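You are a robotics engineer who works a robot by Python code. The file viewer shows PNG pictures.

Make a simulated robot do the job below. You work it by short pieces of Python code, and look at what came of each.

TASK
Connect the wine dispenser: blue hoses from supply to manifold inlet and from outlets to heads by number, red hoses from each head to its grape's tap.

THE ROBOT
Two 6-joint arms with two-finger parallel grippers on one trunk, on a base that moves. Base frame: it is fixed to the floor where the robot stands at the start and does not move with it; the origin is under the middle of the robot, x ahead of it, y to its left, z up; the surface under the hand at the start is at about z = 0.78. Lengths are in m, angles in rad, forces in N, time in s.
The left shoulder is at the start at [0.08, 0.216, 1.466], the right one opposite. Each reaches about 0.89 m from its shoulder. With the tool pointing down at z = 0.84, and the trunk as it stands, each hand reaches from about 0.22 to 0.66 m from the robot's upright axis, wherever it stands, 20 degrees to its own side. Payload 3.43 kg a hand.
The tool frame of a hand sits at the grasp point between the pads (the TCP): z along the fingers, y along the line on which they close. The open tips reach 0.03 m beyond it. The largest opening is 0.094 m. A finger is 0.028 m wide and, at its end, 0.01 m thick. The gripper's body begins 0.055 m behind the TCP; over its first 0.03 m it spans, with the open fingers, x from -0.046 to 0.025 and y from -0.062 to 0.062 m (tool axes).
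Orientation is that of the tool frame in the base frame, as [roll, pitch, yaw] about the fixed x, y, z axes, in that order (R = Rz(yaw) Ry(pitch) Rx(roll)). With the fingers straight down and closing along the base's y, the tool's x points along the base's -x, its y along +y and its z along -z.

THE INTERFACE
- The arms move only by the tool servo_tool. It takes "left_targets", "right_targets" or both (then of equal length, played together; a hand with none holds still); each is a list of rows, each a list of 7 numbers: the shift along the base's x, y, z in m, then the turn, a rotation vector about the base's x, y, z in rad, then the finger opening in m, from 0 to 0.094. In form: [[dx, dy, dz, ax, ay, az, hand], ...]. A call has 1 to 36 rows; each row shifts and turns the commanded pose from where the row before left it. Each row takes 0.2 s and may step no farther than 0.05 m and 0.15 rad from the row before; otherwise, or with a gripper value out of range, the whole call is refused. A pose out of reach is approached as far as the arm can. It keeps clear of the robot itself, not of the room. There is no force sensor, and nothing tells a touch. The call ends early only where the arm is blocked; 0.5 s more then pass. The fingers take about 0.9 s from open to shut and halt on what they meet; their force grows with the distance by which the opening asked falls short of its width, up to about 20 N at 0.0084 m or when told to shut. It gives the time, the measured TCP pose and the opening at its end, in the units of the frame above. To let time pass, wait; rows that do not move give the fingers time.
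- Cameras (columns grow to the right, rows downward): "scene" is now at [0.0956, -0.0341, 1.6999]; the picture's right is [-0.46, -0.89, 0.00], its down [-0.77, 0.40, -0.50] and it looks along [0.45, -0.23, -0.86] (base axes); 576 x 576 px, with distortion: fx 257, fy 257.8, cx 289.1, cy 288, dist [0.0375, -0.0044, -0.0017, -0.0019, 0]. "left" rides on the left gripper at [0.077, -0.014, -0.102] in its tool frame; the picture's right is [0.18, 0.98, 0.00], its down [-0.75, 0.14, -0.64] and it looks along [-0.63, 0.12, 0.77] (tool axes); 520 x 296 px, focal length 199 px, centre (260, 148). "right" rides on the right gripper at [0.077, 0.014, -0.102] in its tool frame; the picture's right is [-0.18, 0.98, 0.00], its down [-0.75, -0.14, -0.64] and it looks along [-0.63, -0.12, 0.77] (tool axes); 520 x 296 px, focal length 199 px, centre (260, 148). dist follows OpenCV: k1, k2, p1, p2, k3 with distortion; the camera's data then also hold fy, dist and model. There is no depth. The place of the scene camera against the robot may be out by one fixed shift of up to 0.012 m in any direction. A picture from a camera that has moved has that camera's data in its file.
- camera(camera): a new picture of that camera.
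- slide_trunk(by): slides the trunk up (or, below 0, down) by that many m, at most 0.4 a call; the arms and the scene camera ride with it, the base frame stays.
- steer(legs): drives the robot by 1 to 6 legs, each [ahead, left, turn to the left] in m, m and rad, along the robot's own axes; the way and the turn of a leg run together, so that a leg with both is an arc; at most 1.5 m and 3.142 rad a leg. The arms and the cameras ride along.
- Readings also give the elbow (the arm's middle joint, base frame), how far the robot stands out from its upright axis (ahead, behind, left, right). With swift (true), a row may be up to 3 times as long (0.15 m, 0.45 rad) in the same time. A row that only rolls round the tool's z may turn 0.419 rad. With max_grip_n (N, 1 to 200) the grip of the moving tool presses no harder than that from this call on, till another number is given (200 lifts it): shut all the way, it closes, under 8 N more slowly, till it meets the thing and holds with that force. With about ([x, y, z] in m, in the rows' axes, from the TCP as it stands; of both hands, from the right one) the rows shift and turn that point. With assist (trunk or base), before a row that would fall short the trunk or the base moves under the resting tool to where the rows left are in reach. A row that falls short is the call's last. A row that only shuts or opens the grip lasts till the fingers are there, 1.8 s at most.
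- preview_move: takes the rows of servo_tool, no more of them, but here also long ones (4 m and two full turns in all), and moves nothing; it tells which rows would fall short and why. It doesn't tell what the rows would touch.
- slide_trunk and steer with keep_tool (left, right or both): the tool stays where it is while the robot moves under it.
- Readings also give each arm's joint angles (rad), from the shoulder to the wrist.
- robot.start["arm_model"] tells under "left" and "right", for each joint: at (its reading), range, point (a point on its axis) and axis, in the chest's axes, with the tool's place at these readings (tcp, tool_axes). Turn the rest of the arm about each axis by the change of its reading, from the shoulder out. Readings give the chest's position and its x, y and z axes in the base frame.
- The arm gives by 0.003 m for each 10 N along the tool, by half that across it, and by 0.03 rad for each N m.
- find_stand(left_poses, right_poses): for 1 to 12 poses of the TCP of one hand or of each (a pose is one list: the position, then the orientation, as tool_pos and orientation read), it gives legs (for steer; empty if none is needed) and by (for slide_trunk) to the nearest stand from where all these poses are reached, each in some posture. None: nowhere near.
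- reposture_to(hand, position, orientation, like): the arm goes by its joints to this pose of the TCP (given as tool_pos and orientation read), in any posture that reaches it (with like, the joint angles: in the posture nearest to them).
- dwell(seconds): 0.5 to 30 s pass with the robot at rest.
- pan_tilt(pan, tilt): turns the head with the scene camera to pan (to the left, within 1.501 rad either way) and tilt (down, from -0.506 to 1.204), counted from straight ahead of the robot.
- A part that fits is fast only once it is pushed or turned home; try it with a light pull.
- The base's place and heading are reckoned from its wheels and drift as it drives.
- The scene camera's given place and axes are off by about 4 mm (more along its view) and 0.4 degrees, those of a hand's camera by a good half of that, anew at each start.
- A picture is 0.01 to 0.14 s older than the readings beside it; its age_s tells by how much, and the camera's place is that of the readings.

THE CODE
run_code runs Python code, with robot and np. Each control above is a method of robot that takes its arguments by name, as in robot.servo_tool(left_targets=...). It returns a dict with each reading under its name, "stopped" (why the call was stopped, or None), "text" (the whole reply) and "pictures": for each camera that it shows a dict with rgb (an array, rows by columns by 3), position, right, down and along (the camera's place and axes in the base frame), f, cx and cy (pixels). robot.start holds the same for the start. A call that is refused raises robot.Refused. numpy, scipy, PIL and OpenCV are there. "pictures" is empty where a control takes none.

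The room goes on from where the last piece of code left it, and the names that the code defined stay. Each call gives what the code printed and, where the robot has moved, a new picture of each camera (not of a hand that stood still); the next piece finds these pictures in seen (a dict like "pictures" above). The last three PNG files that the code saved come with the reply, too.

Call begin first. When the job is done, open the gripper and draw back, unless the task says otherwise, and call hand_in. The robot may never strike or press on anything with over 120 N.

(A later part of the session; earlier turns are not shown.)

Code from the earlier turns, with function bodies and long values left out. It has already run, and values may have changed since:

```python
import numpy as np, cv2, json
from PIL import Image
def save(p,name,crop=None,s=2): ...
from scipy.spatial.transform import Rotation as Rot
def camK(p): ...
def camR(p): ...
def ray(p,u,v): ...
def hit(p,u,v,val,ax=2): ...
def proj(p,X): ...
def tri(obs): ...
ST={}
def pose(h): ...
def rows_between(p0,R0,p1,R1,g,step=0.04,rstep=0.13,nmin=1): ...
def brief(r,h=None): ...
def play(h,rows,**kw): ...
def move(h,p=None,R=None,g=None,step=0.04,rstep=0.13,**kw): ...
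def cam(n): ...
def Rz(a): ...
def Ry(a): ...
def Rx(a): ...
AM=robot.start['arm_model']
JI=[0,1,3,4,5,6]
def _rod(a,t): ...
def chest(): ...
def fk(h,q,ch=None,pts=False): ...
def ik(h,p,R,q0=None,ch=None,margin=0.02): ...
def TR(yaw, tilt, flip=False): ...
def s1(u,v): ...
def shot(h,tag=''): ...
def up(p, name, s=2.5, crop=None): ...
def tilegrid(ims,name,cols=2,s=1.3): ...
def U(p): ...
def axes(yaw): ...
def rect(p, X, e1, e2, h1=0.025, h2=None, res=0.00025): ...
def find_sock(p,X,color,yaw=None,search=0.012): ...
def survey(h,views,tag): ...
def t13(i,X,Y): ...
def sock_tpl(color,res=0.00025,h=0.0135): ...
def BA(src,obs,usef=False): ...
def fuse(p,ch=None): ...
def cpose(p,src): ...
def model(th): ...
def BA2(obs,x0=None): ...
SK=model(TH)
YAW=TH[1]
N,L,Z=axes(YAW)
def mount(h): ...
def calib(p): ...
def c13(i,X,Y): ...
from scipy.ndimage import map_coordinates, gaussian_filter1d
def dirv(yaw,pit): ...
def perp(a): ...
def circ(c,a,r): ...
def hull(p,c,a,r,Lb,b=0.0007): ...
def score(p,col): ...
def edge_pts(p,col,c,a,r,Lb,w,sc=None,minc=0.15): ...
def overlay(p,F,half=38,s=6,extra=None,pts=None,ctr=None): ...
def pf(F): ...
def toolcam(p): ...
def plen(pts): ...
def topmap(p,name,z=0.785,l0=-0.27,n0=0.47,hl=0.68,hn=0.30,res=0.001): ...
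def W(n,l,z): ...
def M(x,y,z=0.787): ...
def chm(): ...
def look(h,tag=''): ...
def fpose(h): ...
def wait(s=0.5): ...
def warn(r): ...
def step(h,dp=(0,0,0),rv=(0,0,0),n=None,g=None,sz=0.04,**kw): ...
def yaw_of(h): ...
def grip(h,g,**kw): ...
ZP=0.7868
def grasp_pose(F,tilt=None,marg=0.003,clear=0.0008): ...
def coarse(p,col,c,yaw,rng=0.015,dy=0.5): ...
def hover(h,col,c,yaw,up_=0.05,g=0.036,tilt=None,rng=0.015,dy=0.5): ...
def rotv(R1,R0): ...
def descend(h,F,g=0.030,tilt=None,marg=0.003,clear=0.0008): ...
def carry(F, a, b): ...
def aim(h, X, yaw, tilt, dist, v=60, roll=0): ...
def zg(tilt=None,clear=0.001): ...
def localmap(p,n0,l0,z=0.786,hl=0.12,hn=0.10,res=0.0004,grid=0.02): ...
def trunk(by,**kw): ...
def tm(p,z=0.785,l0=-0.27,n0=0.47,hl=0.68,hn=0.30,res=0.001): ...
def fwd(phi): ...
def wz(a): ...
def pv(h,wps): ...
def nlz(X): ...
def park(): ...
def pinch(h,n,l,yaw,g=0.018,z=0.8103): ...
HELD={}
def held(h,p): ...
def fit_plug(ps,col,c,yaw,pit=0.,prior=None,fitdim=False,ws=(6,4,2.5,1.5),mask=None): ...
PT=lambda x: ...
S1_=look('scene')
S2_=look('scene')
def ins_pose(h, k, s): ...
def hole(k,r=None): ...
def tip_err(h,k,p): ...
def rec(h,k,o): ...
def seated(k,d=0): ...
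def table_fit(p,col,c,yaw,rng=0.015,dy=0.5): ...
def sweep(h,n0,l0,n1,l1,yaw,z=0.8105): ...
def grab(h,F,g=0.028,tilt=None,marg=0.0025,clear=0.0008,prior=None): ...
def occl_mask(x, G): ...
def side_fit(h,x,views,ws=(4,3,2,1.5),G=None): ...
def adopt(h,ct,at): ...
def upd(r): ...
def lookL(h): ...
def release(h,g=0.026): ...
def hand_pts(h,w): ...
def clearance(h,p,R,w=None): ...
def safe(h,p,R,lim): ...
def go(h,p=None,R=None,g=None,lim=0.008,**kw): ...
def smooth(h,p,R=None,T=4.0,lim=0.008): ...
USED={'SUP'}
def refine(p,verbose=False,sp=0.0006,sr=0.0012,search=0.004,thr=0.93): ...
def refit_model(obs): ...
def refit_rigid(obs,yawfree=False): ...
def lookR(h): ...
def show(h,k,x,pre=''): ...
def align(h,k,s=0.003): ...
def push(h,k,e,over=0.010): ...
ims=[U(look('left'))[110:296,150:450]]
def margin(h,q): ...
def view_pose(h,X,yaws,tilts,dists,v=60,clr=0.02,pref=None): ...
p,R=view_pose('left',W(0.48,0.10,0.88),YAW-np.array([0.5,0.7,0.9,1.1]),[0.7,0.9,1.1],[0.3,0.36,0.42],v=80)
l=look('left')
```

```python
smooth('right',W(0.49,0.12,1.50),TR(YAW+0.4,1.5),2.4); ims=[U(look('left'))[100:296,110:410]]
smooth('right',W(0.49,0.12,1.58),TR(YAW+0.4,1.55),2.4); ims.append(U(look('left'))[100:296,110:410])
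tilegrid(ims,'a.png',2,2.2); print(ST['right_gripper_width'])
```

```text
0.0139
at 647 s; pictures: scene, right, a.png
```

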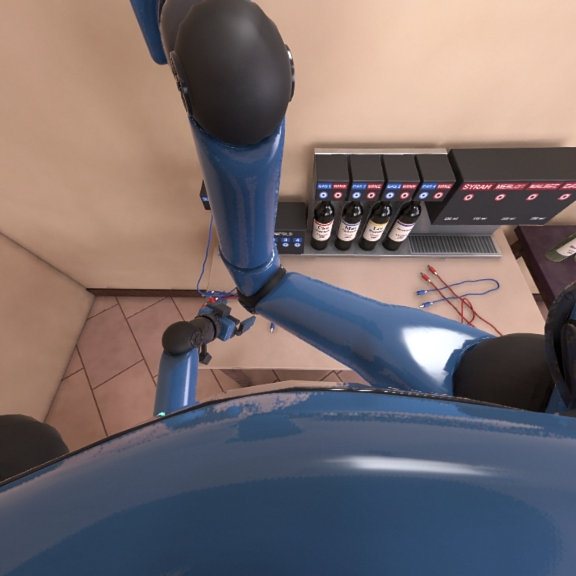

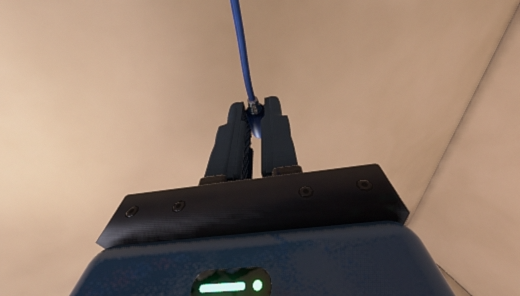

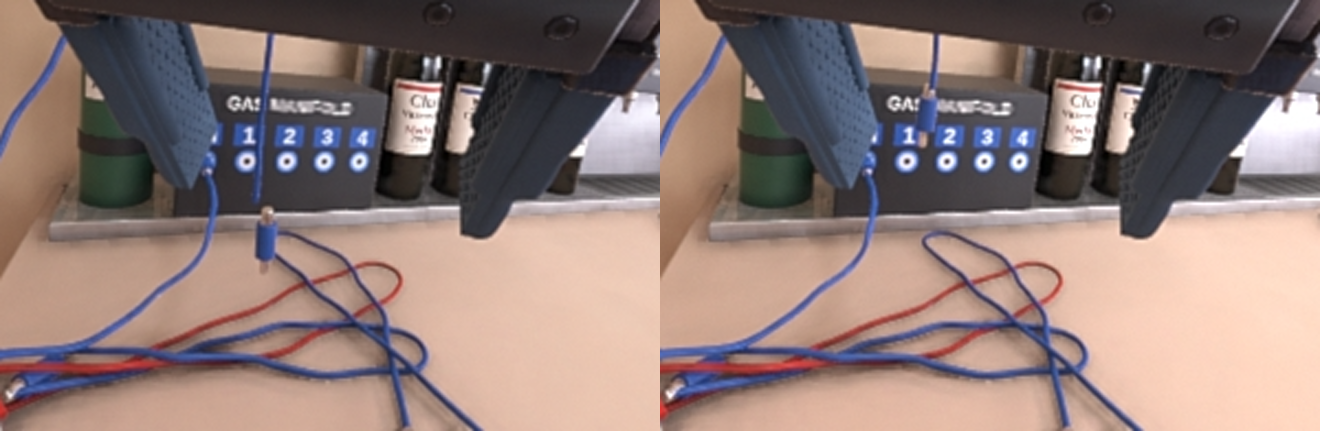

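```python
go('left',W(0.42,0.36,1.0),TR(YAW-0.3,0.55))
smooth('right',W(0.57,-0.36,1.52),TR(YAW-0.3,1.5),6.6); wait(2)
smooth('right',W(0.57,-0.36,1.43),TR(YAW-0.3,1.4),2); S1_=look('scene')
smooth('right',W(0.53,-0.20,1.22),TR(YAW-0.3,0.95),3.6); S2_=look('scene')
smooth('right',W(0.53,-0.03,0.97),TR(YAW-0.2,0.4),3.6); S3_=look('scene')
tilegrid([x['rgb'][200:380,200:500] for x in(S1_,S2_,S3_)],'b.png',2,2.2)
```

```text
Traceback (most recent call last):
  File "code81", line 3, in <module>
    smooth('right',W(0.57,-0.36,1.52),TR(YAW-0.3,1.5),6.6); wait(2)
    ~~~~~~^^^^^^^^^^^^^^^^^^^^^^^^^^^^^^^^^^^^^^^^^^^^^^^^
  File "code66", line 25, in smooth
    safe(h,p,fpose(h)[1] if R is None else R,lim); return _smooth(h,p,R,T)
                                                          ~~~~~~~^^^^^^^^^
  File "code50", line 9, in smooth
    if e>0.001: raise RuntimeError('unreachable at %.2f e=%.4f q=%s'%(x,e,q))
                ^^^^^^^^^^^^^^^^^^^^^^^^^^^^^^^^^^^^^^^^^^^^^^^^^^^^^^^^^^^^^
RuntimeError: unreachable at 0.36 e=0.0025 q=[-0.3623  0.9267  0.      2.5656 -0.3998 -1.9385 -0.1305]
at 653 s; pictures: scene, left
```

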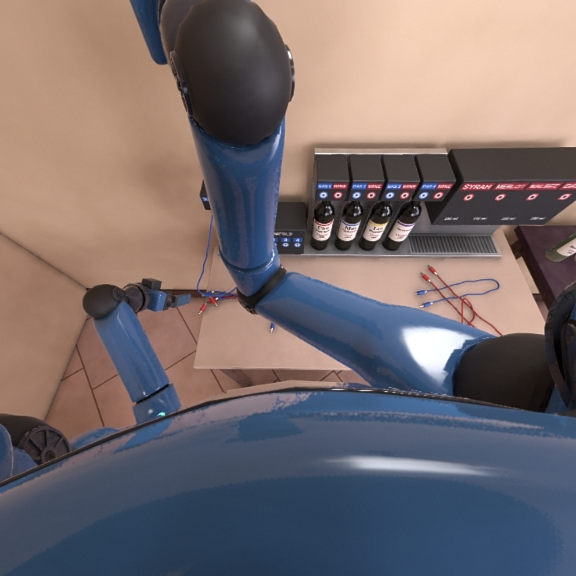

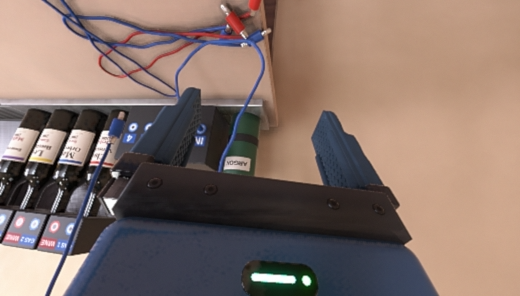

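```python
smooth('right',W(0.60,0.04,1.52),TR(YAW+0.4,1.45),3)
smooth('right',W(0.60,-0.36,1.50),TR(YAW-0.2,1.4),6); wait(2)
smooth('right',W(0.58,-0.36,1.42),TR(YAW-0.2,1.3),2); S1_=look('scene')
smooth('right',W(0.55,-0.20,1.22),TR(YAW-0.2,0.9),3.6); S2_=look('scene')
smooth('right',W(0.55,-0.03,0.97),TR(YAW-0.1,0.4),3.6); S3_=look('scene')
tilegrid([x['rgb'][200:380,200:500] for x in(S1_,S2_,S3_)],'b.png',2,2.2)
```

```text
at 681 s; pictures: scene, right, b.png
```

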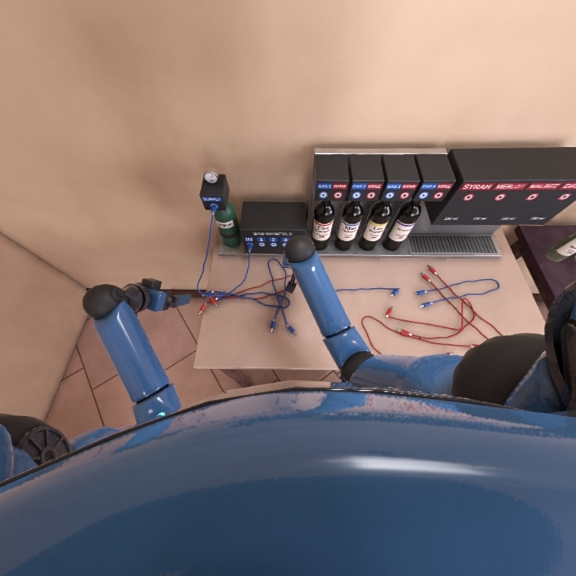

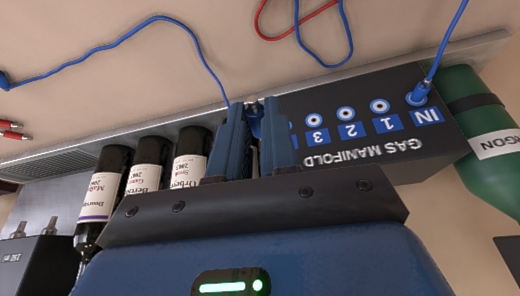

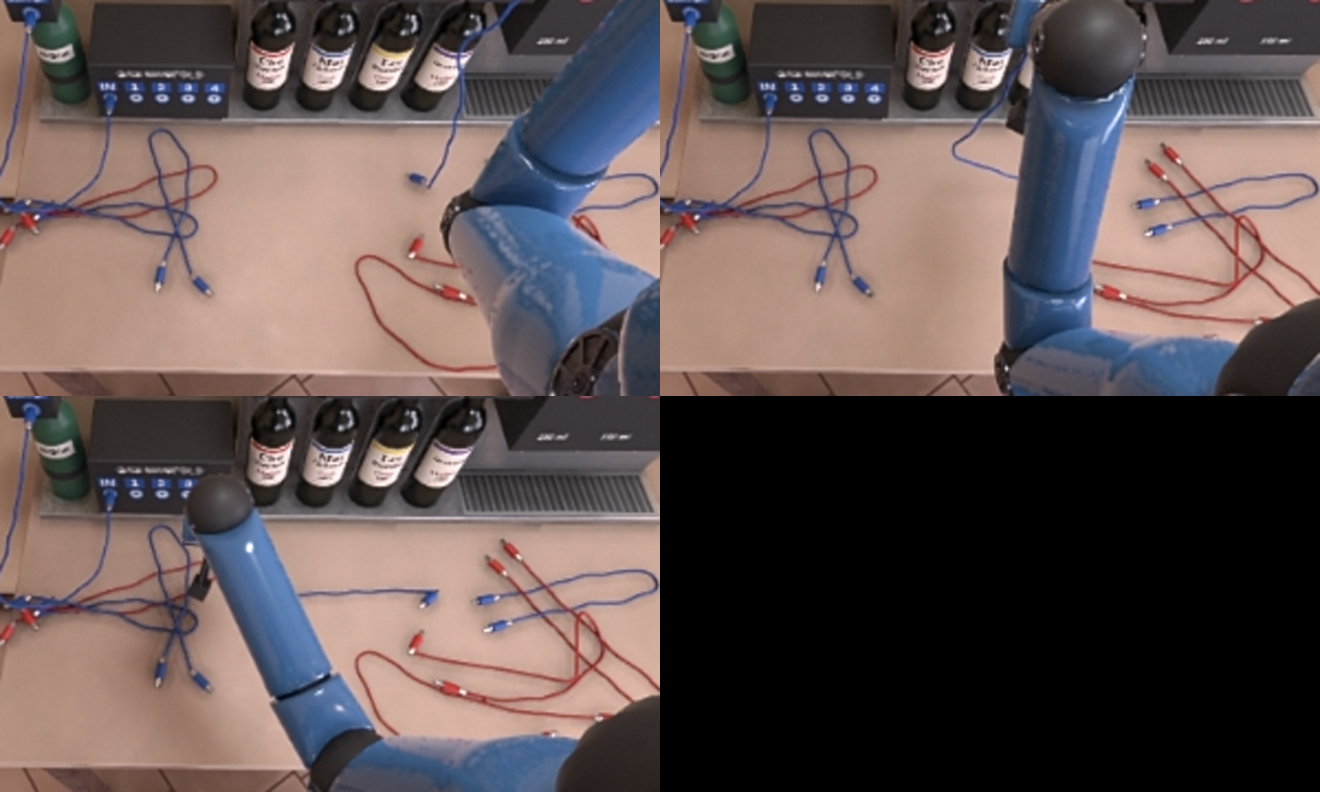

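```python
trunk(-0.06,keep_tool='right')
p,R=ins_pose('right','M4',0.035); print(ik('right',*ins_pose('right','M4',-0.026)))
smooth('right',p,R,2.4); x=lookR('right'); show('right','M4',x)
tilegrid([overlay(HELD['right']['ref'],held('right',HELD['right']['ref'])),overlay(x,held('right',x))],'a.png',2,1)
```

```text
chest z 1.3859 [-0.717, 0.123]
(array([-0.1714,  0.5645,  0.    ,  1.0836, -0.0994, -1.3601,  0.3369]), np.float64(8.515017107526353e-10))
 tip [-35.    1.6   0. ] ang [0.004 0.002] nob 3 w 0.0139
at 686 s; pictures: scene, right, left, a.png
```

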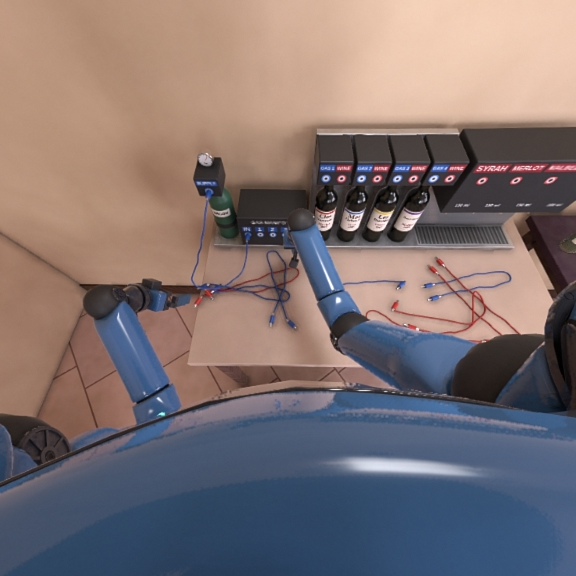

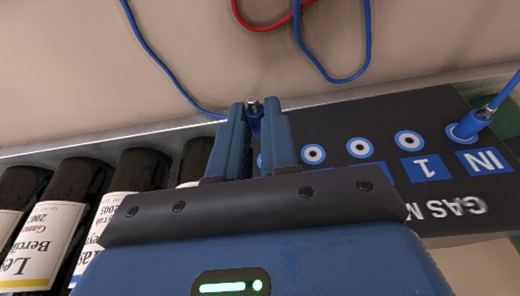

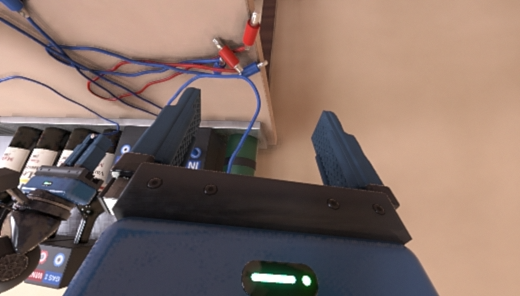

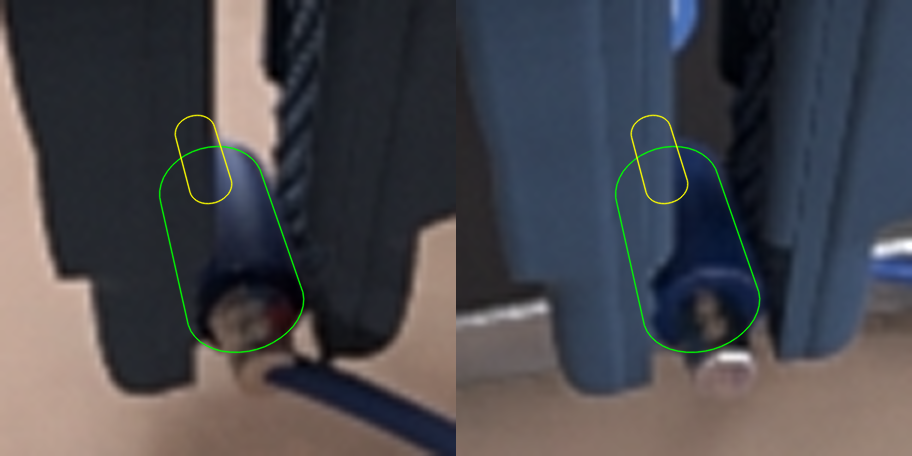

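```python
G=held('right',x)
p,R=view_pose('left',G['c']-Z*0.02,YAW-np.array([0.5,0.65,0.8]),[0.8,0.95,1.1],[0.27,0.30],v=50,pref=lambda y,t,d:0.2*y+0.5*d)
go('left',W(0.40,0.2,1.0),TR(YAW-0.5,0.7)); go('left',p,R); l=look('left')
Image.fromarray(overlay(l,G,55,7,ctr=G['c']-Z*0.02)).save('a.png')
```

```text
view [ 0.31 -0.96  0.8   0.27] [0.5743 0.0514 0.9646] [-0.3172  0.2328  0.      1.6603  0.471  -1.2403 -0.6438]
at 690 s; pictures: scene, left, a.png
```

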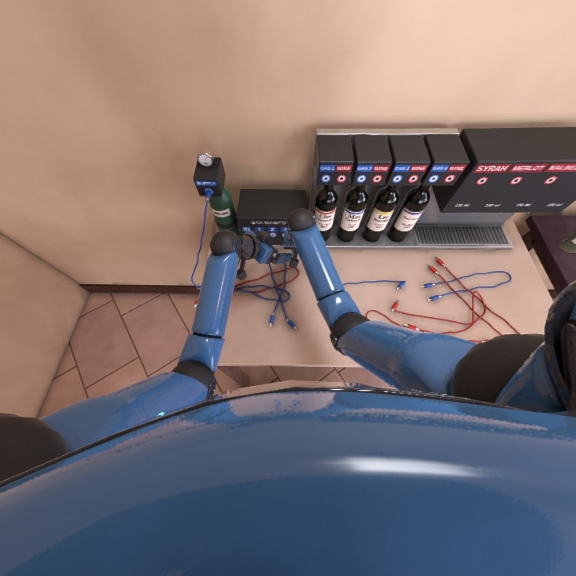

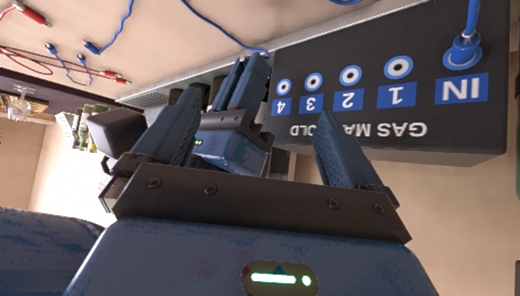

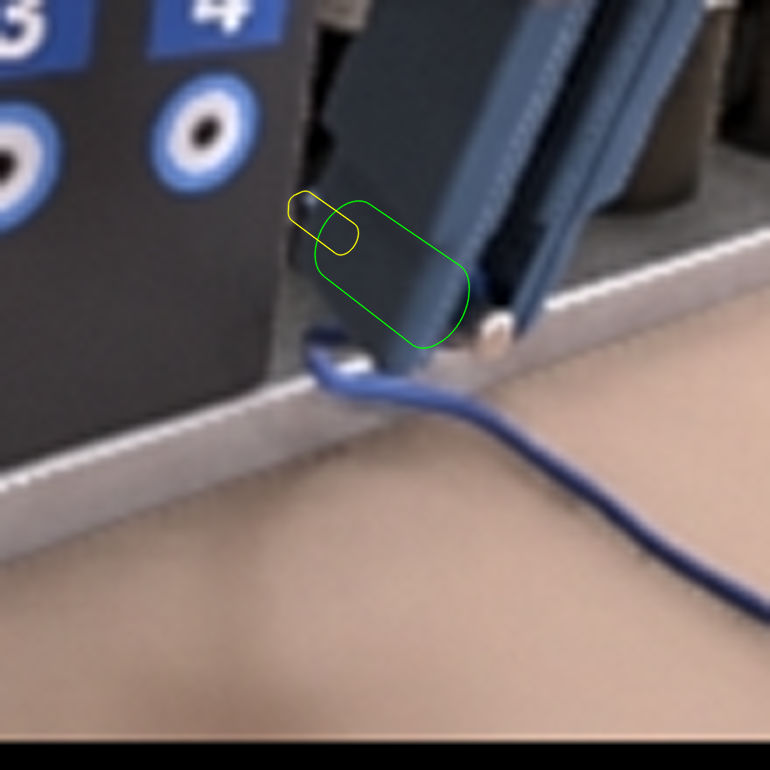

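```python
go('left',W(0.45,0.2,1.03),TR(YAW-0.5,0.7)); go('left',W(0.42,0.38,1.0),TR(YAW+0.2,0.5))
smooth('right',W(0.44,0.02,1.03),TR(YAW,0.45),3); a=look('right')
p,R=ins_pose('right','M4',0.05); smooth('right',p+Z*0.04,R,3)
x,e=align('right','M4')
tilegrid([overlay(x,held('right',x),30,10,extra=[hole('M4'),hole('M4',0.009),hole('M4',0.0125)],ctr=SK['M4']-N*0.02)],'a.png',1,1)
```

```text
tip [-23.5   0.4   0.1] ang [-0.003  0.002] nob 3 w 0.0139
 tip [-11.   1.  -0.] ang [0.006 0.001] nob 3 w 0.0139
 tip [-3.1  0.3 -0.8] ang [0.007 0.001] nob 3 w 0.0139
at 707 s; pictures: scene, right, left, a.png
```

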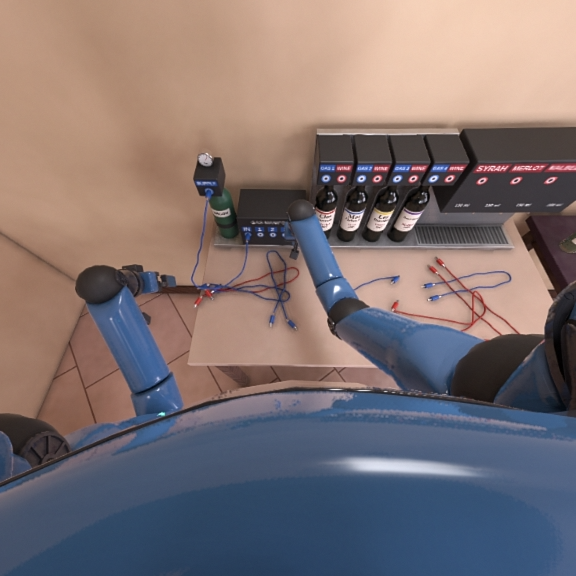

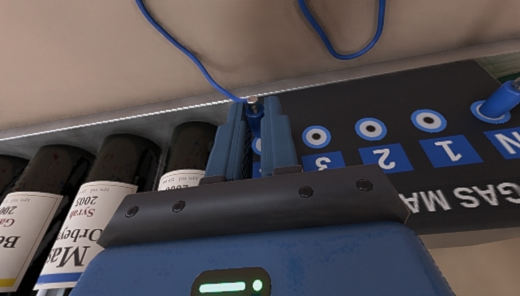

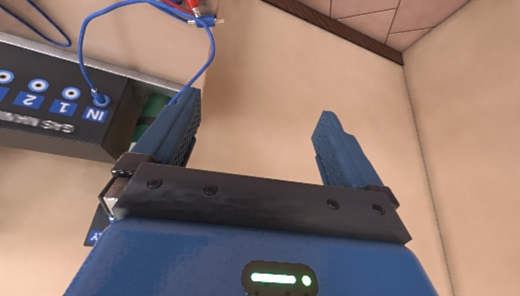

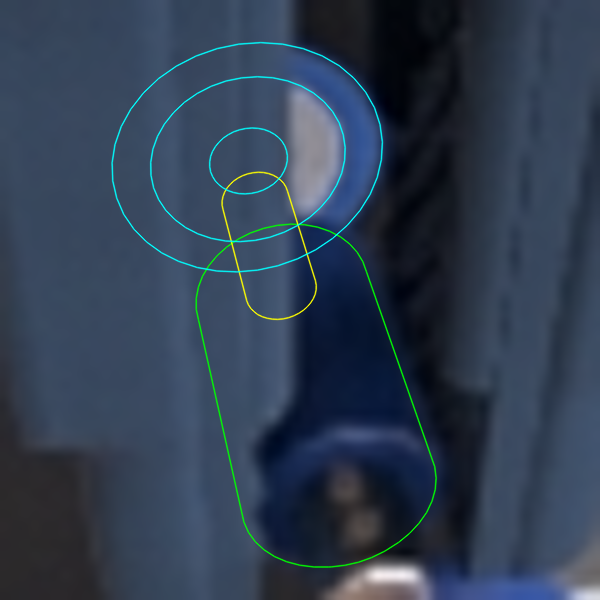

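```python
YOFF={'left':0.0,'right':-0.0004}
HELD['right']['ct'][1]=YOFF['right']; e=show('right','M4',x)
def finish(h,k,e):
    ok,x=push(h,k,e); print('OK' if ok else 'NOT SEATED')
    if not ok: return False,[overlay(x,held(h,x),30,9,extra=[hole(k)])]
    release(h); USED.add(k); y=lookR(h)
    return True,[overlay(x,seated(k),30,7),overlay(y,seated(k),30,7)]
ok,ims=finish('right','M4',e); tilegrid(ims,'a.png',2,1)
if ok:
    go('right',W(0.52,-0.15,1.02),TR(YAW-0.3,0.5)); go('right',W(0.48,-0.45,1.05),TR(YAW-0.3,0.5)); a=look('right')
    go('right',W(0.36,-0.66,1.05),TR(-0.6,0.6)); S=look('scene'); Image.fromarray(tm(S)).save('b.png')
```

```text
tip [-3.1 -0.1 -0.8] ang [0.007 0.001] nob 3 w 0.0139
cmd 3.0 lean 0.0 tip [ 3.4 -0.8  0.2] ang [0.007 0.002] nob 3 w 0.0139
cmd 7.5 lean -0.2 tip [ 6.4 -0.1 -1. ] ang [ 0.006 -0.005] nob 3 w 0.0139
cmd 16.0 lean -1.0 tip [11.3 -0.1 -1.1] ang [ 0.005 -0.014] nob 3 w 0.0139
cmd 25.5 lean -4.3 tip [16.7 -0.1 -1.1] ang [ 0.005 -0.021] nob 3 w 0.0139
cmd 12.7 lean 1.3 tip [16.7 -0.1 -0.9] ang [0.002 0.005] nob 3 w 0.0139
cmd 22.7 lean -2.5 tip [16.9  0.  -1.2] ang [ 0.003 -0.015] nob 3 w 0.0139
cmd 17.2 lean -1.2 tip [16.7 -0.1 -0.9] ang [ 0.002 -0.007] nob 3 w 0.0139
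OK
at 728 s; pictures: scene, right, a.png, b.png
```

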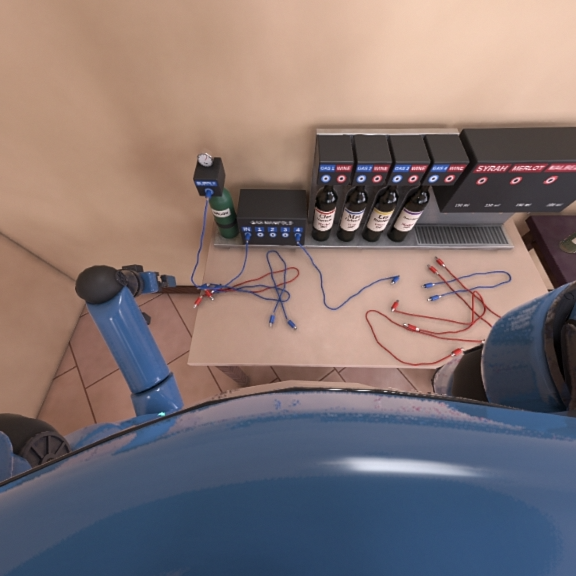

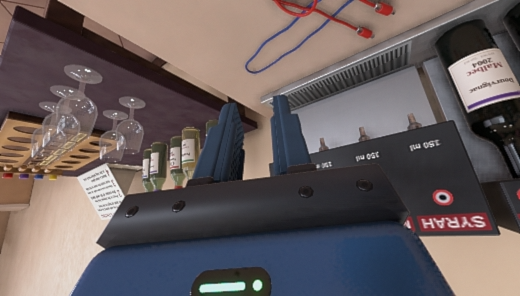

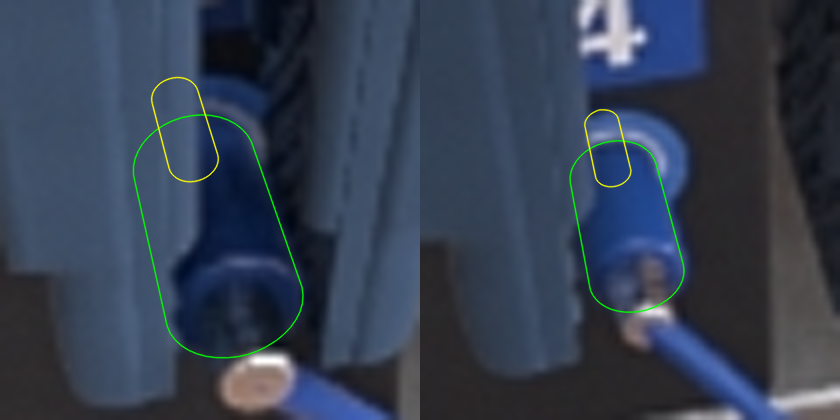

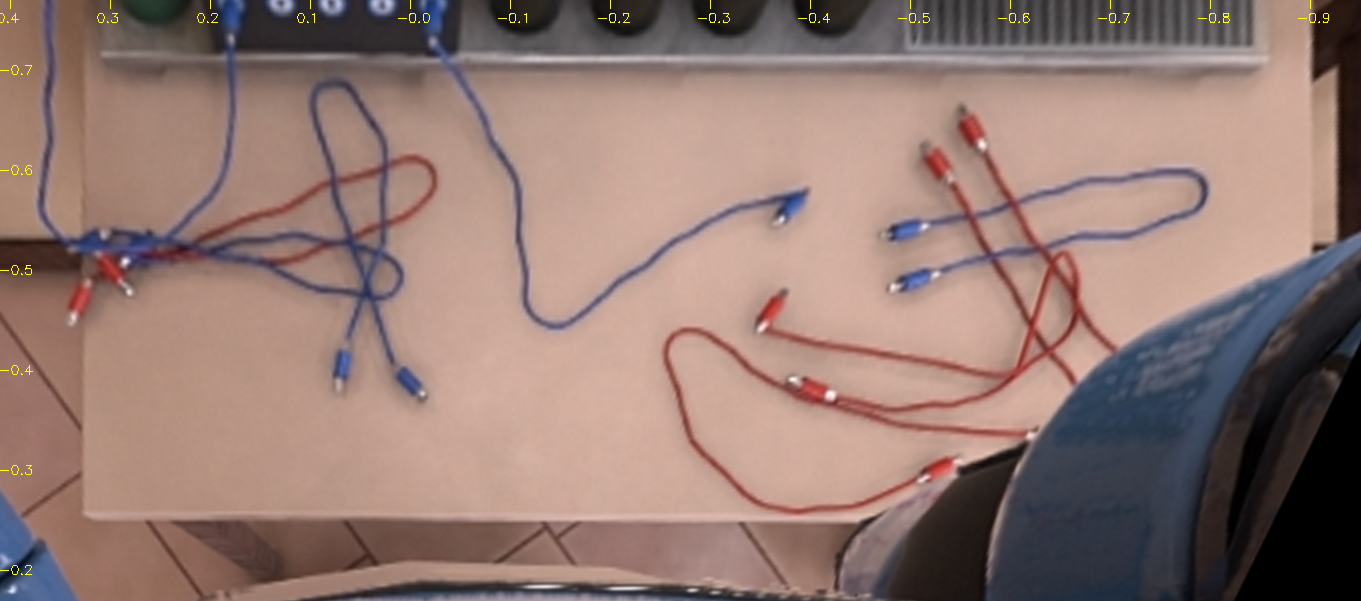

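```python
def find_hose(p,col,X,yaw,z=0.7825,half=0.016):
    sc=score(p,col); X=np.array([X[0],X[1],z])
    for it in range(2):
        a,b,_=axes(yaw); s=np.linspace(-0.012,0.012,7); t=np.arange(-half,half+1e-9,0.0005); off=[]
        for si in s:
            uv=proj(p,X+a*si+t[:,None]*b); v=gaussian_filter1d(map_coordinates(sc,[uv[:,1],uv[:,0]],order=1,mode='nearest'),3)
            off.append((t[v.argmax()],v.max()))
        off=np.array(off); k,c=np.polyfit(s,off[:,0],1); X=X+b*c; yaw=yaw+np.arctan(k); half=0.006
    print('hose',nlz(X),'yaw',round(yaw,2),'score',round(off[:,1].min(),2),'dev',round(np.abs(off[:,0]-k*s-c).max(),4)); return X,yaw,off[:,1].min()
def pinch_auto(h,col,n,l,yaw,g=0.02,z=0.7825,half=0.016):
    go(h,W(n,l,0.865),TR(yaw,0),g=0.034); a=look(h); X,y,s=find_hose(a,col,W(n,l,0),yaw,z,half)
    assert s>0.08 and abs(y-yaw)<0.6
    w=pinch(h,X@N,X@L,y,g); assert 0.003<w<0.006; return X,y
def relay(h,n2,l2,yaw2,drag=0.075,lift=0.085):
    p,R=fpose(h); smooth(h,p+Z*lift,T=1.6,lim=0); hd=dirv(yaw2,0); P=W(n2,l2,0.8125)
    smooth(h,P+hd*drag+Z*lift,TR(yaw2,0),T=2.4); wait(0.5)
    smooth(h,P+hd*(drag-0.01)+Z*0.045,T=1.2); smooth(h,P,T=2.4,lim=0)
    grip(h,0.026); step(h,Z*0.05,n=2); wait(0.5)
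trunk(0.06)
go('right',W(0.50,-0.35,0.98),TR(YAW-1.0,0.2))
X,y=pinch_auto('right','b',0.556,-0.312,YAW-1.2)
relay('right',0.50,-0.28,YAW-0.6)
c=W(0.50,-0.28,ZP)+dirv(YAW-0.6,0)*0.105
F,a=hover('right','b',c,YAW-0.6,g=0.036,rng=0.025); tilegrid([overlay(a,F,60,5)],'a.png',1,1)
```

```text
chest z 1.445 [-0.777, 0.063]
hose [ 0.5553 -0.3123  0.7825] yaw -1.24 score 0.22 dev 0.0006
w 0.0042
c [ 0.5013 -0.461   0.7868] yaw -0.877 pit -0.000 r 0.0073 L 0.0256 n 63 med 0.20
at 754 s; pictures: scene, right, left, a.png
```

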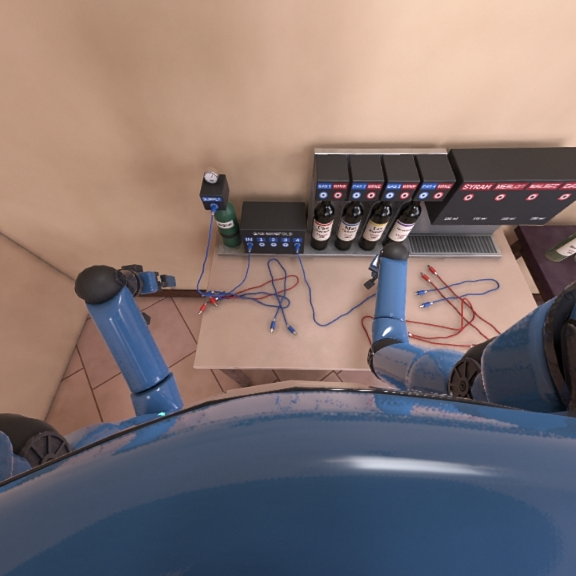

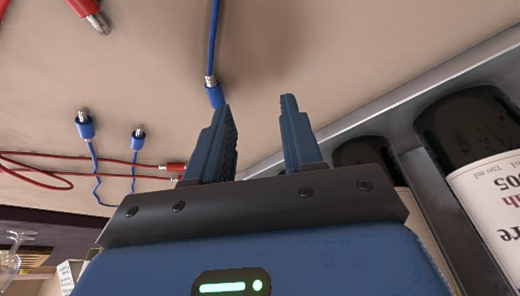

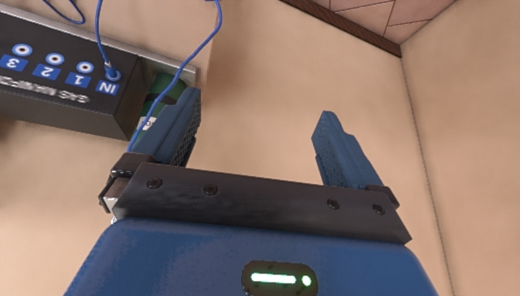

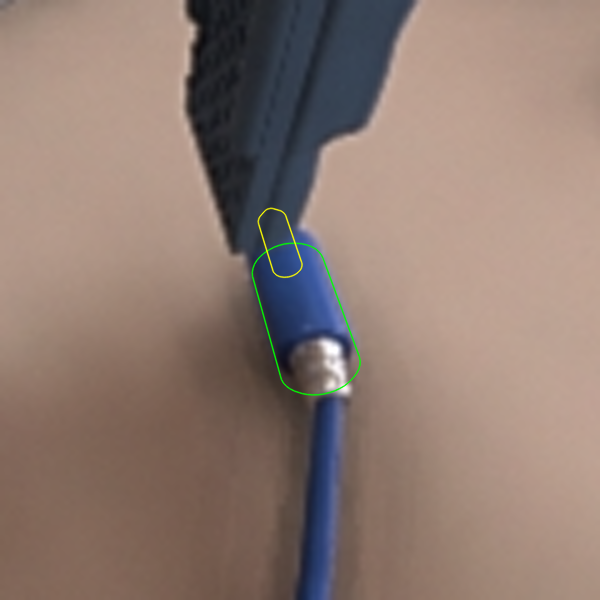

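```python
def pick(h,F,g=0.028,**kw):
    F,a=hover(h,F['col'],F['c'],F['yaw'],g=0.034,rng=0.005,dy=0.2,up_=0.045)
    ims=grab(h,F,g=g,**kw); assert len(ims)==2 and 0.012<ST[h+'_gripper_width']<0.0155
    HELD[h]['ct'][1]=YOFF[h]; return ims
ims=pick('right',F)
p,R=ins_pose('right','G4',0.06); print(ik('right',p,R),ik('right',*ins_pose('right','G4',-0.026)))
smooth('right',W(0.58,-0.38,1.0),TR(YAW,0.3),2.4,lim=0); trunk(0.05)
smooth('right',p,R,2.4); x,e=align('right','G4')
ims.append(overlay(x,held('right',x),38,6,extra=[hole('G4'),hole('G4',0.009),hole('G4',0.0125)])); tilegrid(ims,'a.png',3,1)
```

```text
c [ 0.5036 -0.4638  0.7868] yaw -0.866 pit -0.001 r 0.0073 L 0.0256 n 69 med 0.13
c [ 0.5041 -0.4634  0.7868] yaw -0.862 pit -0.002 r 0.0073 L 0.0256 n 72 med 0.14
err [0.0001 0.0003 0.0039]
err [0.0006 0.0016 0.0003]
c [ 0.5045 -0.4639  0.7868] yaw -0.862 pit -0.002 r 0.0073 L 0.0256 n 71 med 0.28
w 0.0137 ct [-0.0047 -0.0017  0.0293] at [-0.9557 -0.0055  0.2942]
w 0.0137
(array([ 0.5825,  0.5082,  0.    ,  1.78  ,  0.1355, -1.9871, -0.349 ]), np.float64(0.010979306341421005)) (array([ 0.5184,  0.7117,  0.    ,  1.4312,  0.1083, -1.8606, -0.314 ]), np.float64(8.116949917674805e-09))
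chest z 1.4967 [-0.827, 0.013]
 tip [-25.1   0.5  -2.7] ang [-0.004 -0.001] nob 6 w 0.0137
 tip [-12.   -0.4   1.1] ang [ 0.005 -0.002] nob 6 w 0.0137
 tip [-2.4 -1.5  0.1] ang [ 0.004 -0.002] nob 5 w 0.0137
 tip [-2.2 -0.5 -0.5] ang [ 0.004 -0.001] nob 5 w 0.0137
at 777 s; pictures: scene, right, left, a.png
```

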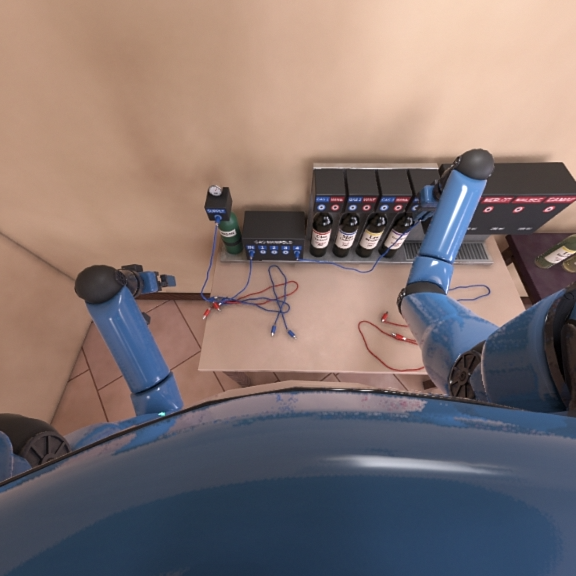

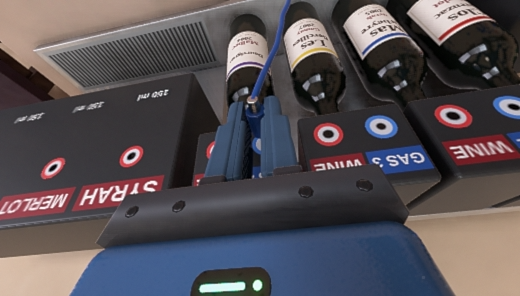

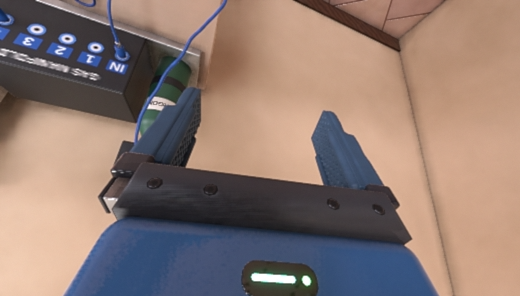

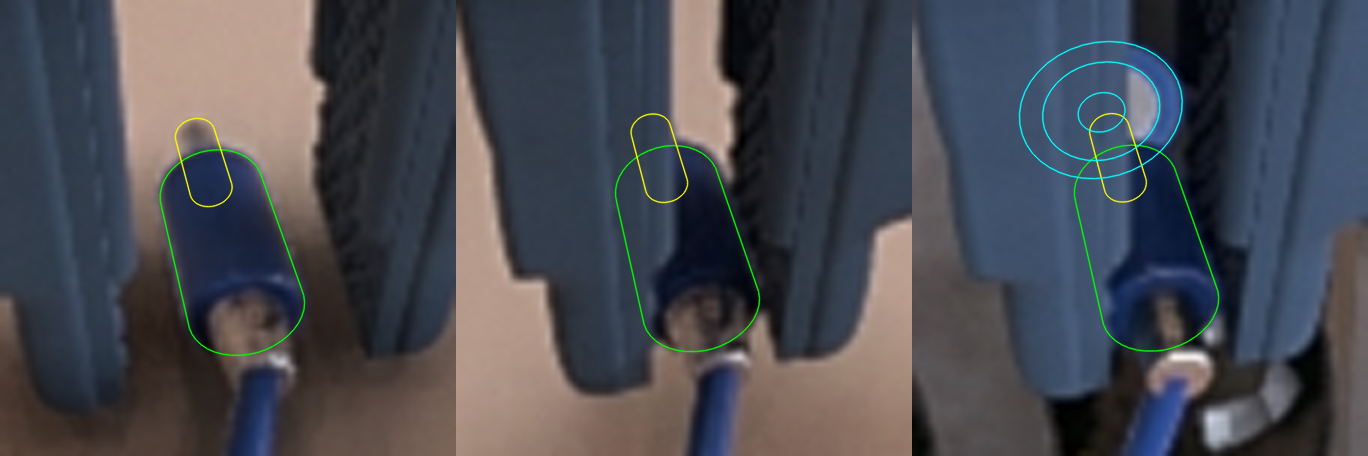

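```python
ok,ims=finish('right','G4',e); tilegrid(ims,'a.png',2,1); print(ST['right_joint angles'])
```

```text
cmd 3.0 lean -0.0 tip [3.4 0.4 0.1] ang [ 0.004 -0.001] nob 5 w 0.0137
cmd 7.5 lean -0.6 tip [ 6.2  0.  -1.5] ang [ 0.003 -0.009] nob 5 w 0.0137
cmd 16.0 lean -2.9 tip [11.9 -0.  -1.6] ang [ 0.004 -0.016] nob 5 w 0.0137
cmd 25.5 lean -6.5 tip [17.2 -0.  -1.7] ang [ 0.005 -0.022] nob 5 w 0.0137
cmd 13.2 lean 0.8 tip [17.2 -0.  -1.4] ang [0.004 0.009] nob 5 w 0.0137
cmd 23.2 lean -3.7 tip [17.2 -0.  -1.6] ang [ 0.004 -0.014] nob 5 w 0.0137
cmd 17.7 lean -1.0 tip [17.2 -0.1 -1.5] ang [ 0.005 -0.004] nob 5 w 0.0137
OK
[0.559, 0.571, 0.0, 1.682, 0.126, -1.97, -0.342]
at 791 s; pictures: scene, right, a.png
```

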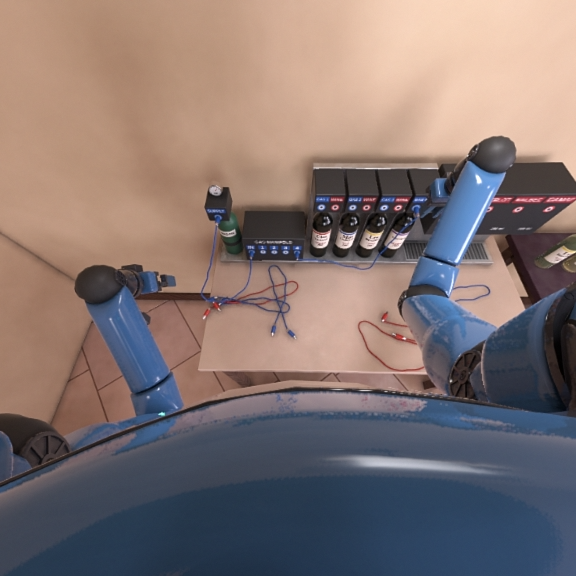

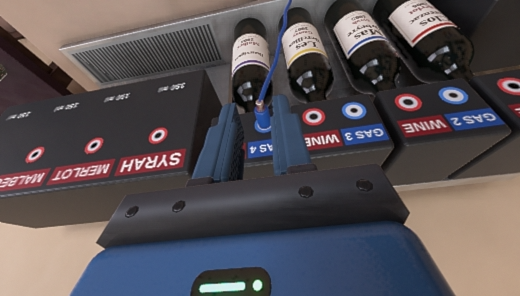

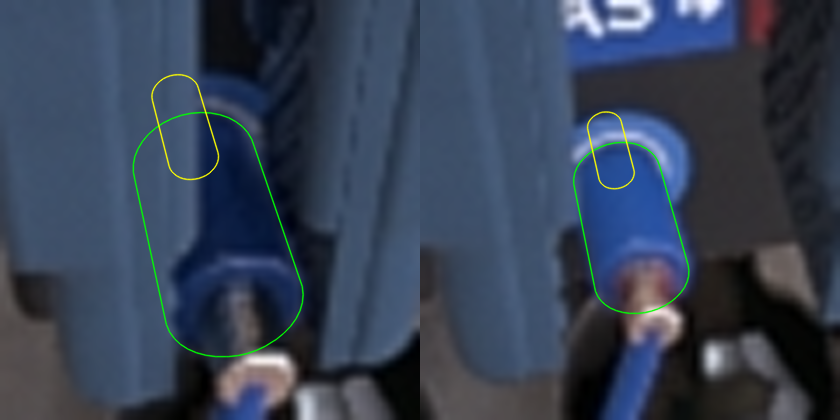

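```python
RAYOFF={'left':0.0006,'right':0.0012}
def pick(h,F,g=0.028,**kw):
    F,a=hover(h,F['col'],F['c'],F['yaw'],g=0.034,rng=0.005,dy=0.2,up_=0.045)
    ims=grab(h,F,g=g,**kw); assert len(ims)==2 and 0.012<ST[h+'_gripper_width']<0.0155
    H=HELD[h]; H['ct'][1]=YOFF[h]; H['ct']=H['ct']+RAYOFF[h]*(-H['at']+np.cross(H['at'],[0,1.,0])); return ims
print(np.cross([-0.955,0,0.295],[0,1.,0]),TR(0,0.3).T@Z)
go('right',W(0.56,-0.38,1.16),TR(YAW,0.7)); go('right',W(0.45,-0.15,1.0),TR(YAW,0.3))
for c,y in[(M(410,382),YAW-2.4),(M(343,365),YAW+3.0)]:
    p,R=grasp_pose(dict(c=c,yaw=y,L=0.0256)); q0=np.array(ST['right_joint angles']); q0[6]=-y*0.8; print(ik('right',p+Z*0.05,R,q0),ik('right',p,R,q0))
```

```text
[-0.295  0.    -0.955] [-0.2955  0.     -0.9553]
(array([-0.4613,  0.1914,  0.    ,  1.2206, -0.0214, -1.709 ,  2.982 ]), np.float64(0.015589172583750775)) (array([-0.4585,  0.2562,  0.    ,  0.9623, -0.0148, -1.5153,  2.982 ]), np.float64(0.016403058005568284))
(array([-0.4549,  0.3012,  0.    ,  1.0649,  0.2042, -1.5871, -2.4058]), np.float64(2.750592590229631e-10)) (array([-0.4549,  0.3912,  0.    ,  0.7534,  0.2084, -1.3702, -2.4513]), np.float64(4.297155882419999e-12))
at 796 s; pictures: scene, right
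```

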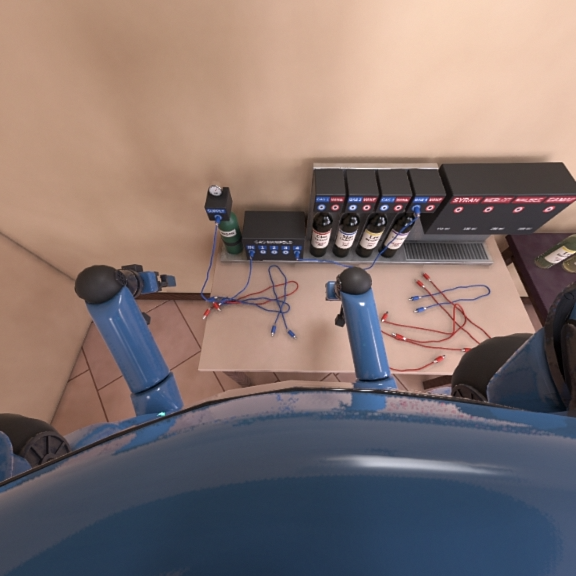

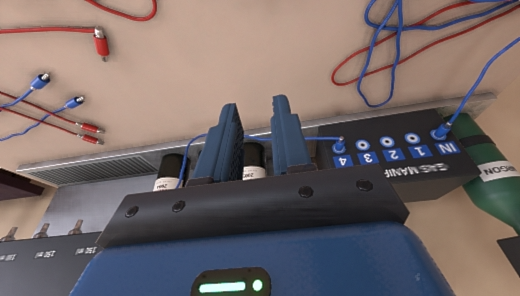

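```python
go('right',W(0.42,0.03,0.92),TR(YAW+1.5,0.2))
F,a=hover('right','b',M(343,365),YAW+3.0,g=0.036); ims=[overlay(a,F)]
assert F['med']<0.3 and F['n']>55
ims+=pick('right',F); tilegrid(ims,'a.png',3,1)
```

```text
c [ 0.4086 -0.0025  0.7868] yaw 2.807 pit -0.001 r 0.0073 L 0.0256 n 69 med 0.10
c [ 0.408  -0.0023  0.7868] yaw 2.809 pit -0.001 r 0.0073 L 0.0256 n 69 med 0.12
c [ 0.4085 -0.0029  0.7868] yaw 2.804 pit -0.001 r 0.0073 L 0.0256 n 71 med 0.11
err [0.0008 0.0002 0.0044]
err [-0.0008 -0.0004 -0.0001]
c [ 0.4087 -0.0026  0.7868] yaw 2.807 pit 0.000 r 0.0073 L 0.0256 n 74 med 0.11
w 0.0136 ct [-0.003  -0.0007  0.0283] at [-0.9567  0.0005  0.291 ]
w 0.0136
at 811 s; pictures: scene, right, a.png
```

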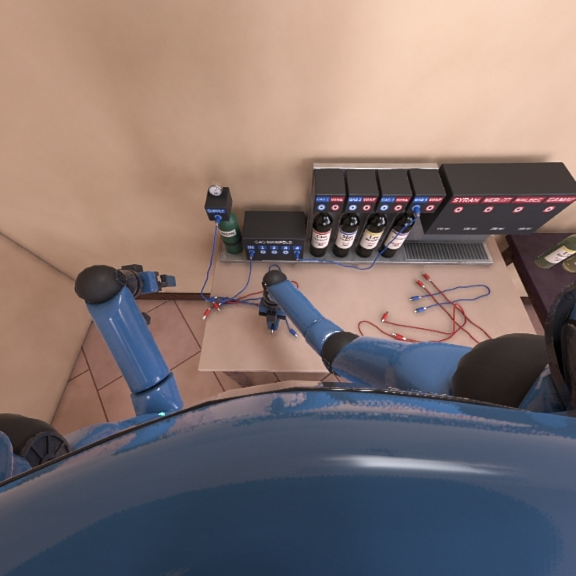

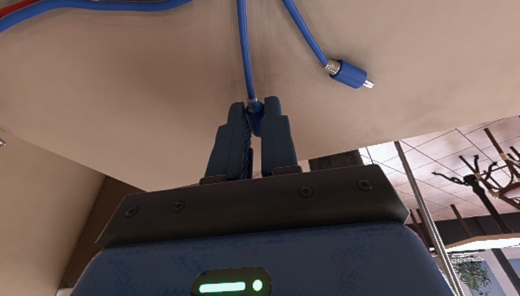

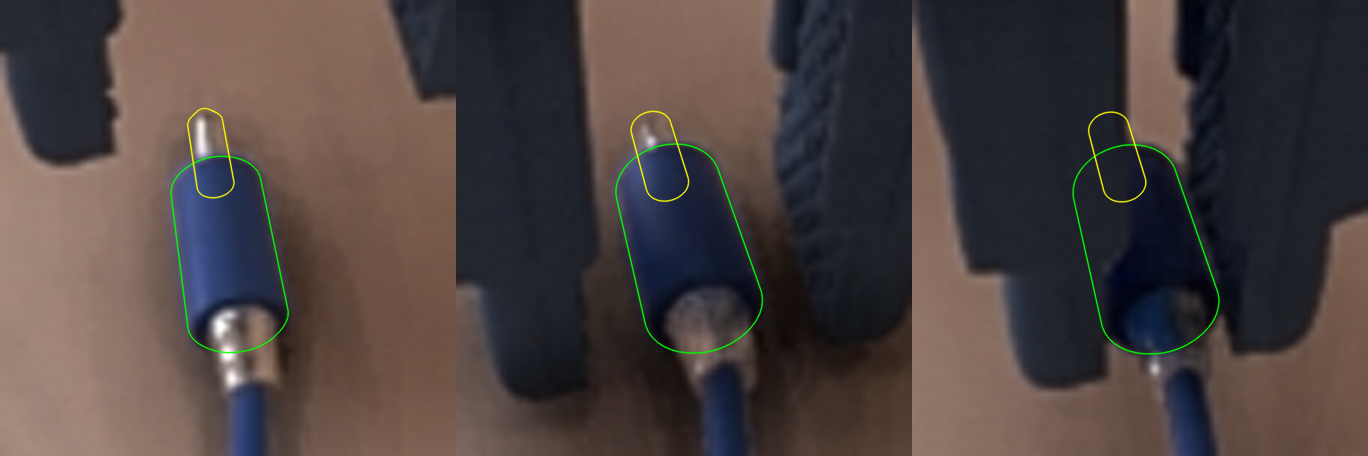

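```python
smooth('right',W(0.43,0.06,0.97),TR(YAW+1.6,0.35),3,lim=0)
smooth('right',W(0.52,0.03,1.25),TR(YAW+0.5,1.0),4)
smooth('right',W(0.55,0.0,1.50),TR(YAW+0.4,1.45),4); l=look('left'); S1_=look('scene')
smooth('right',W(0.58,-0.40,1.49),TR(YAW-0.25,1.4),6); wait(1.5); S2_=look('scene')
tilegrid([x['rgb'][200:380,200:500] for x in(S1_,S2_)],'b.png',2,2.2)
```

```text
Traceback (most recent call last):
  File "code92", line 5, in <module>
    smooth('right',W(0.58,-0.40,1.49),TR(YAW-0.25,1.4),6); wait(1.5); S2_=look('scene')
    ~~~~~~^^^^^^^^^^^^^^^^^^^^^^^^^^^^^^^^^^^^^^^^^^^^^^^
  File "code66", line 25, in smooth
    safe(h,p,fpose(h)[1] if R is None else R,lim); return _smooth(h,p,R,T)
                                                          ~~~~~~~^^^^^^^^^
  File "code50", line 9, in smooth
    if e>0.001: raise RuntimeError('unreachable at %.2f e=%.4f q=%s'%(x,e,q))
                ^^^^^^^^^^^^^^^^^^^^^^^^^^^^^^^^^^^^^^^^^^^^^^^^^^^^^^^^^^^^^
RuntimeError: unreachable at 0.12 e=0.0029 q=[-0.1764  0.5595  0.      2.5656 -0.0154 -1.6838  0.0075]
at 826 s; pictures: scene, right
```

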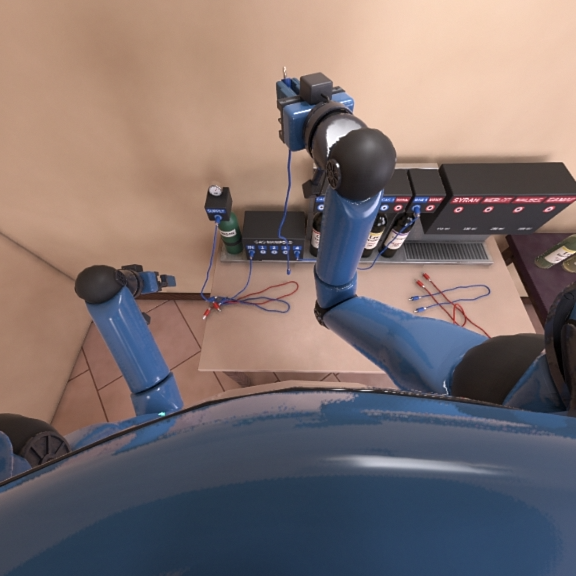

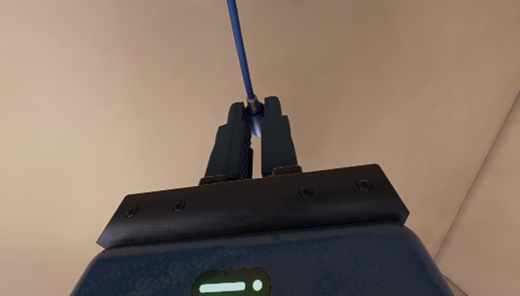

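```python
def lay_far(h,l_land,n_land=0.56):
    smooth(h,W(0.595,-0.05,1.49),TR(YAW+0.35,1.3),2)
    smooth(h,W(0.595,l_land+0.06,1.48),TR(YAW-0.2,1.3),5.2)
    smooth(h,W(n_land-0.01,l_land,1.46),TR(YAW-0.3,1.25),3); wait(1)
    smooth(h,W(n_land-0.01,l_land+0.13,1.37),TR(YAW-0.1,1.15),3)
    smooth(h,W(n_land-0.02,l_land+0.36,1.15),TR(YAW+0.1,0.7),3.6)
    smooth(h,W(n_land-0.02,l_land+0.46,0.97),TR(YAW,0.35),2.4)
def dry(h,wps):
    q=np.array(ST[h+'_joint angles']); p0,R0_=fpose(h); worst=0
    for i,(p,R) in enumerate(wps):
        rv=rotv(R,R0_)
        for s in(0.25,0.5,0.75,1):
            q,e=ik(h,p0+(p-p0)*s,Rot.from_rotvec(rv*s).as_matrix()@R0_,q,chm(),margin=0.0)
            if e>0.0005: print('wp',i,s,round(e,4),q)
        p0,R0_=p,R
ll,nl=-0.42,0.56
dry('right',[(W(0.595,-0.05,1.49),TR(YAW+0.35,1.3)),(W(0.595,ll+0.06,1.48),TR(YAW-0.2,1.3)),(W(nl-0.01,ll,1.46),TR(YAW-0.3,1.25)),(W(nl-0.01,ll+0.13,1.37),TR(YAW-0.1,1.15)),(W(nl-0.02,ll+0.36,1.15),TR(YAW+0.1,0.7)),(W(nl-0.02,ll+0.46,0.97),TR(YAW,0.35))])
```

```text
wp 3 1 0.0037 [ 0.4381  0.292   0.      2.5656  0.1665 -1.7139 -0.0503]
at 826 s; pictures: none, as the robot has not moved
```

```python
def lay_wps(ll): return [(W(0.595,-0.05,1.49),TR(YAW+0.35,1.3),2),(W(0.595,ll+0.06,1.48),TR(YAW-0.2,1.3),5.2),(W(0.56,ll,1.46),TR(YAW-0.3,1.25),3),(W(0.565,ll+0.13,1.37),TR(YAW-0.15,1.08),3),(W(0.555,ll+0.36,1.15),TR(YAW+0.1,0.7),3.6),(W(0.55,ll+0.46,0.97),TR(YAW,0.35),2.4)]
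wps=lay_wps(-0.42); dry('right',[w[:2] for w in wps])
for i,(p,R,T) in enumerate(wps):
    smooth('right',p,R,T)
    if i==2: wait(1)
trunk(-0.11,keep_tool='right')
p,R=ins_pose('right','M3',0.05); smooth('right',p+Z*0.02,R,2.4)
x,e=align('right','M3')
def ovl(h,k,x): return overlay(x,held(h,x),38,6,extra=[hole(k),hole(k,0.009),hole(k,0.0125)])
tilegrid([ovl('right','M3',x)],'a.png',1,1)
```

```text
chest z 1.3847 [-0.717, 0.123]
 tip [-21.6   2.    0.2] ang [-0.008 -0.006] nob 2 w 0.0136
 tip [-12.2   0.6   1.7] ang [0.002 0.001] nob 2 w 0.0136
 tip [-2.9 -0.1  0.9] ang [0.001 0.001] nob 2 w 0.0136
at 866 s; pictures: scene, right, left, a.png
```

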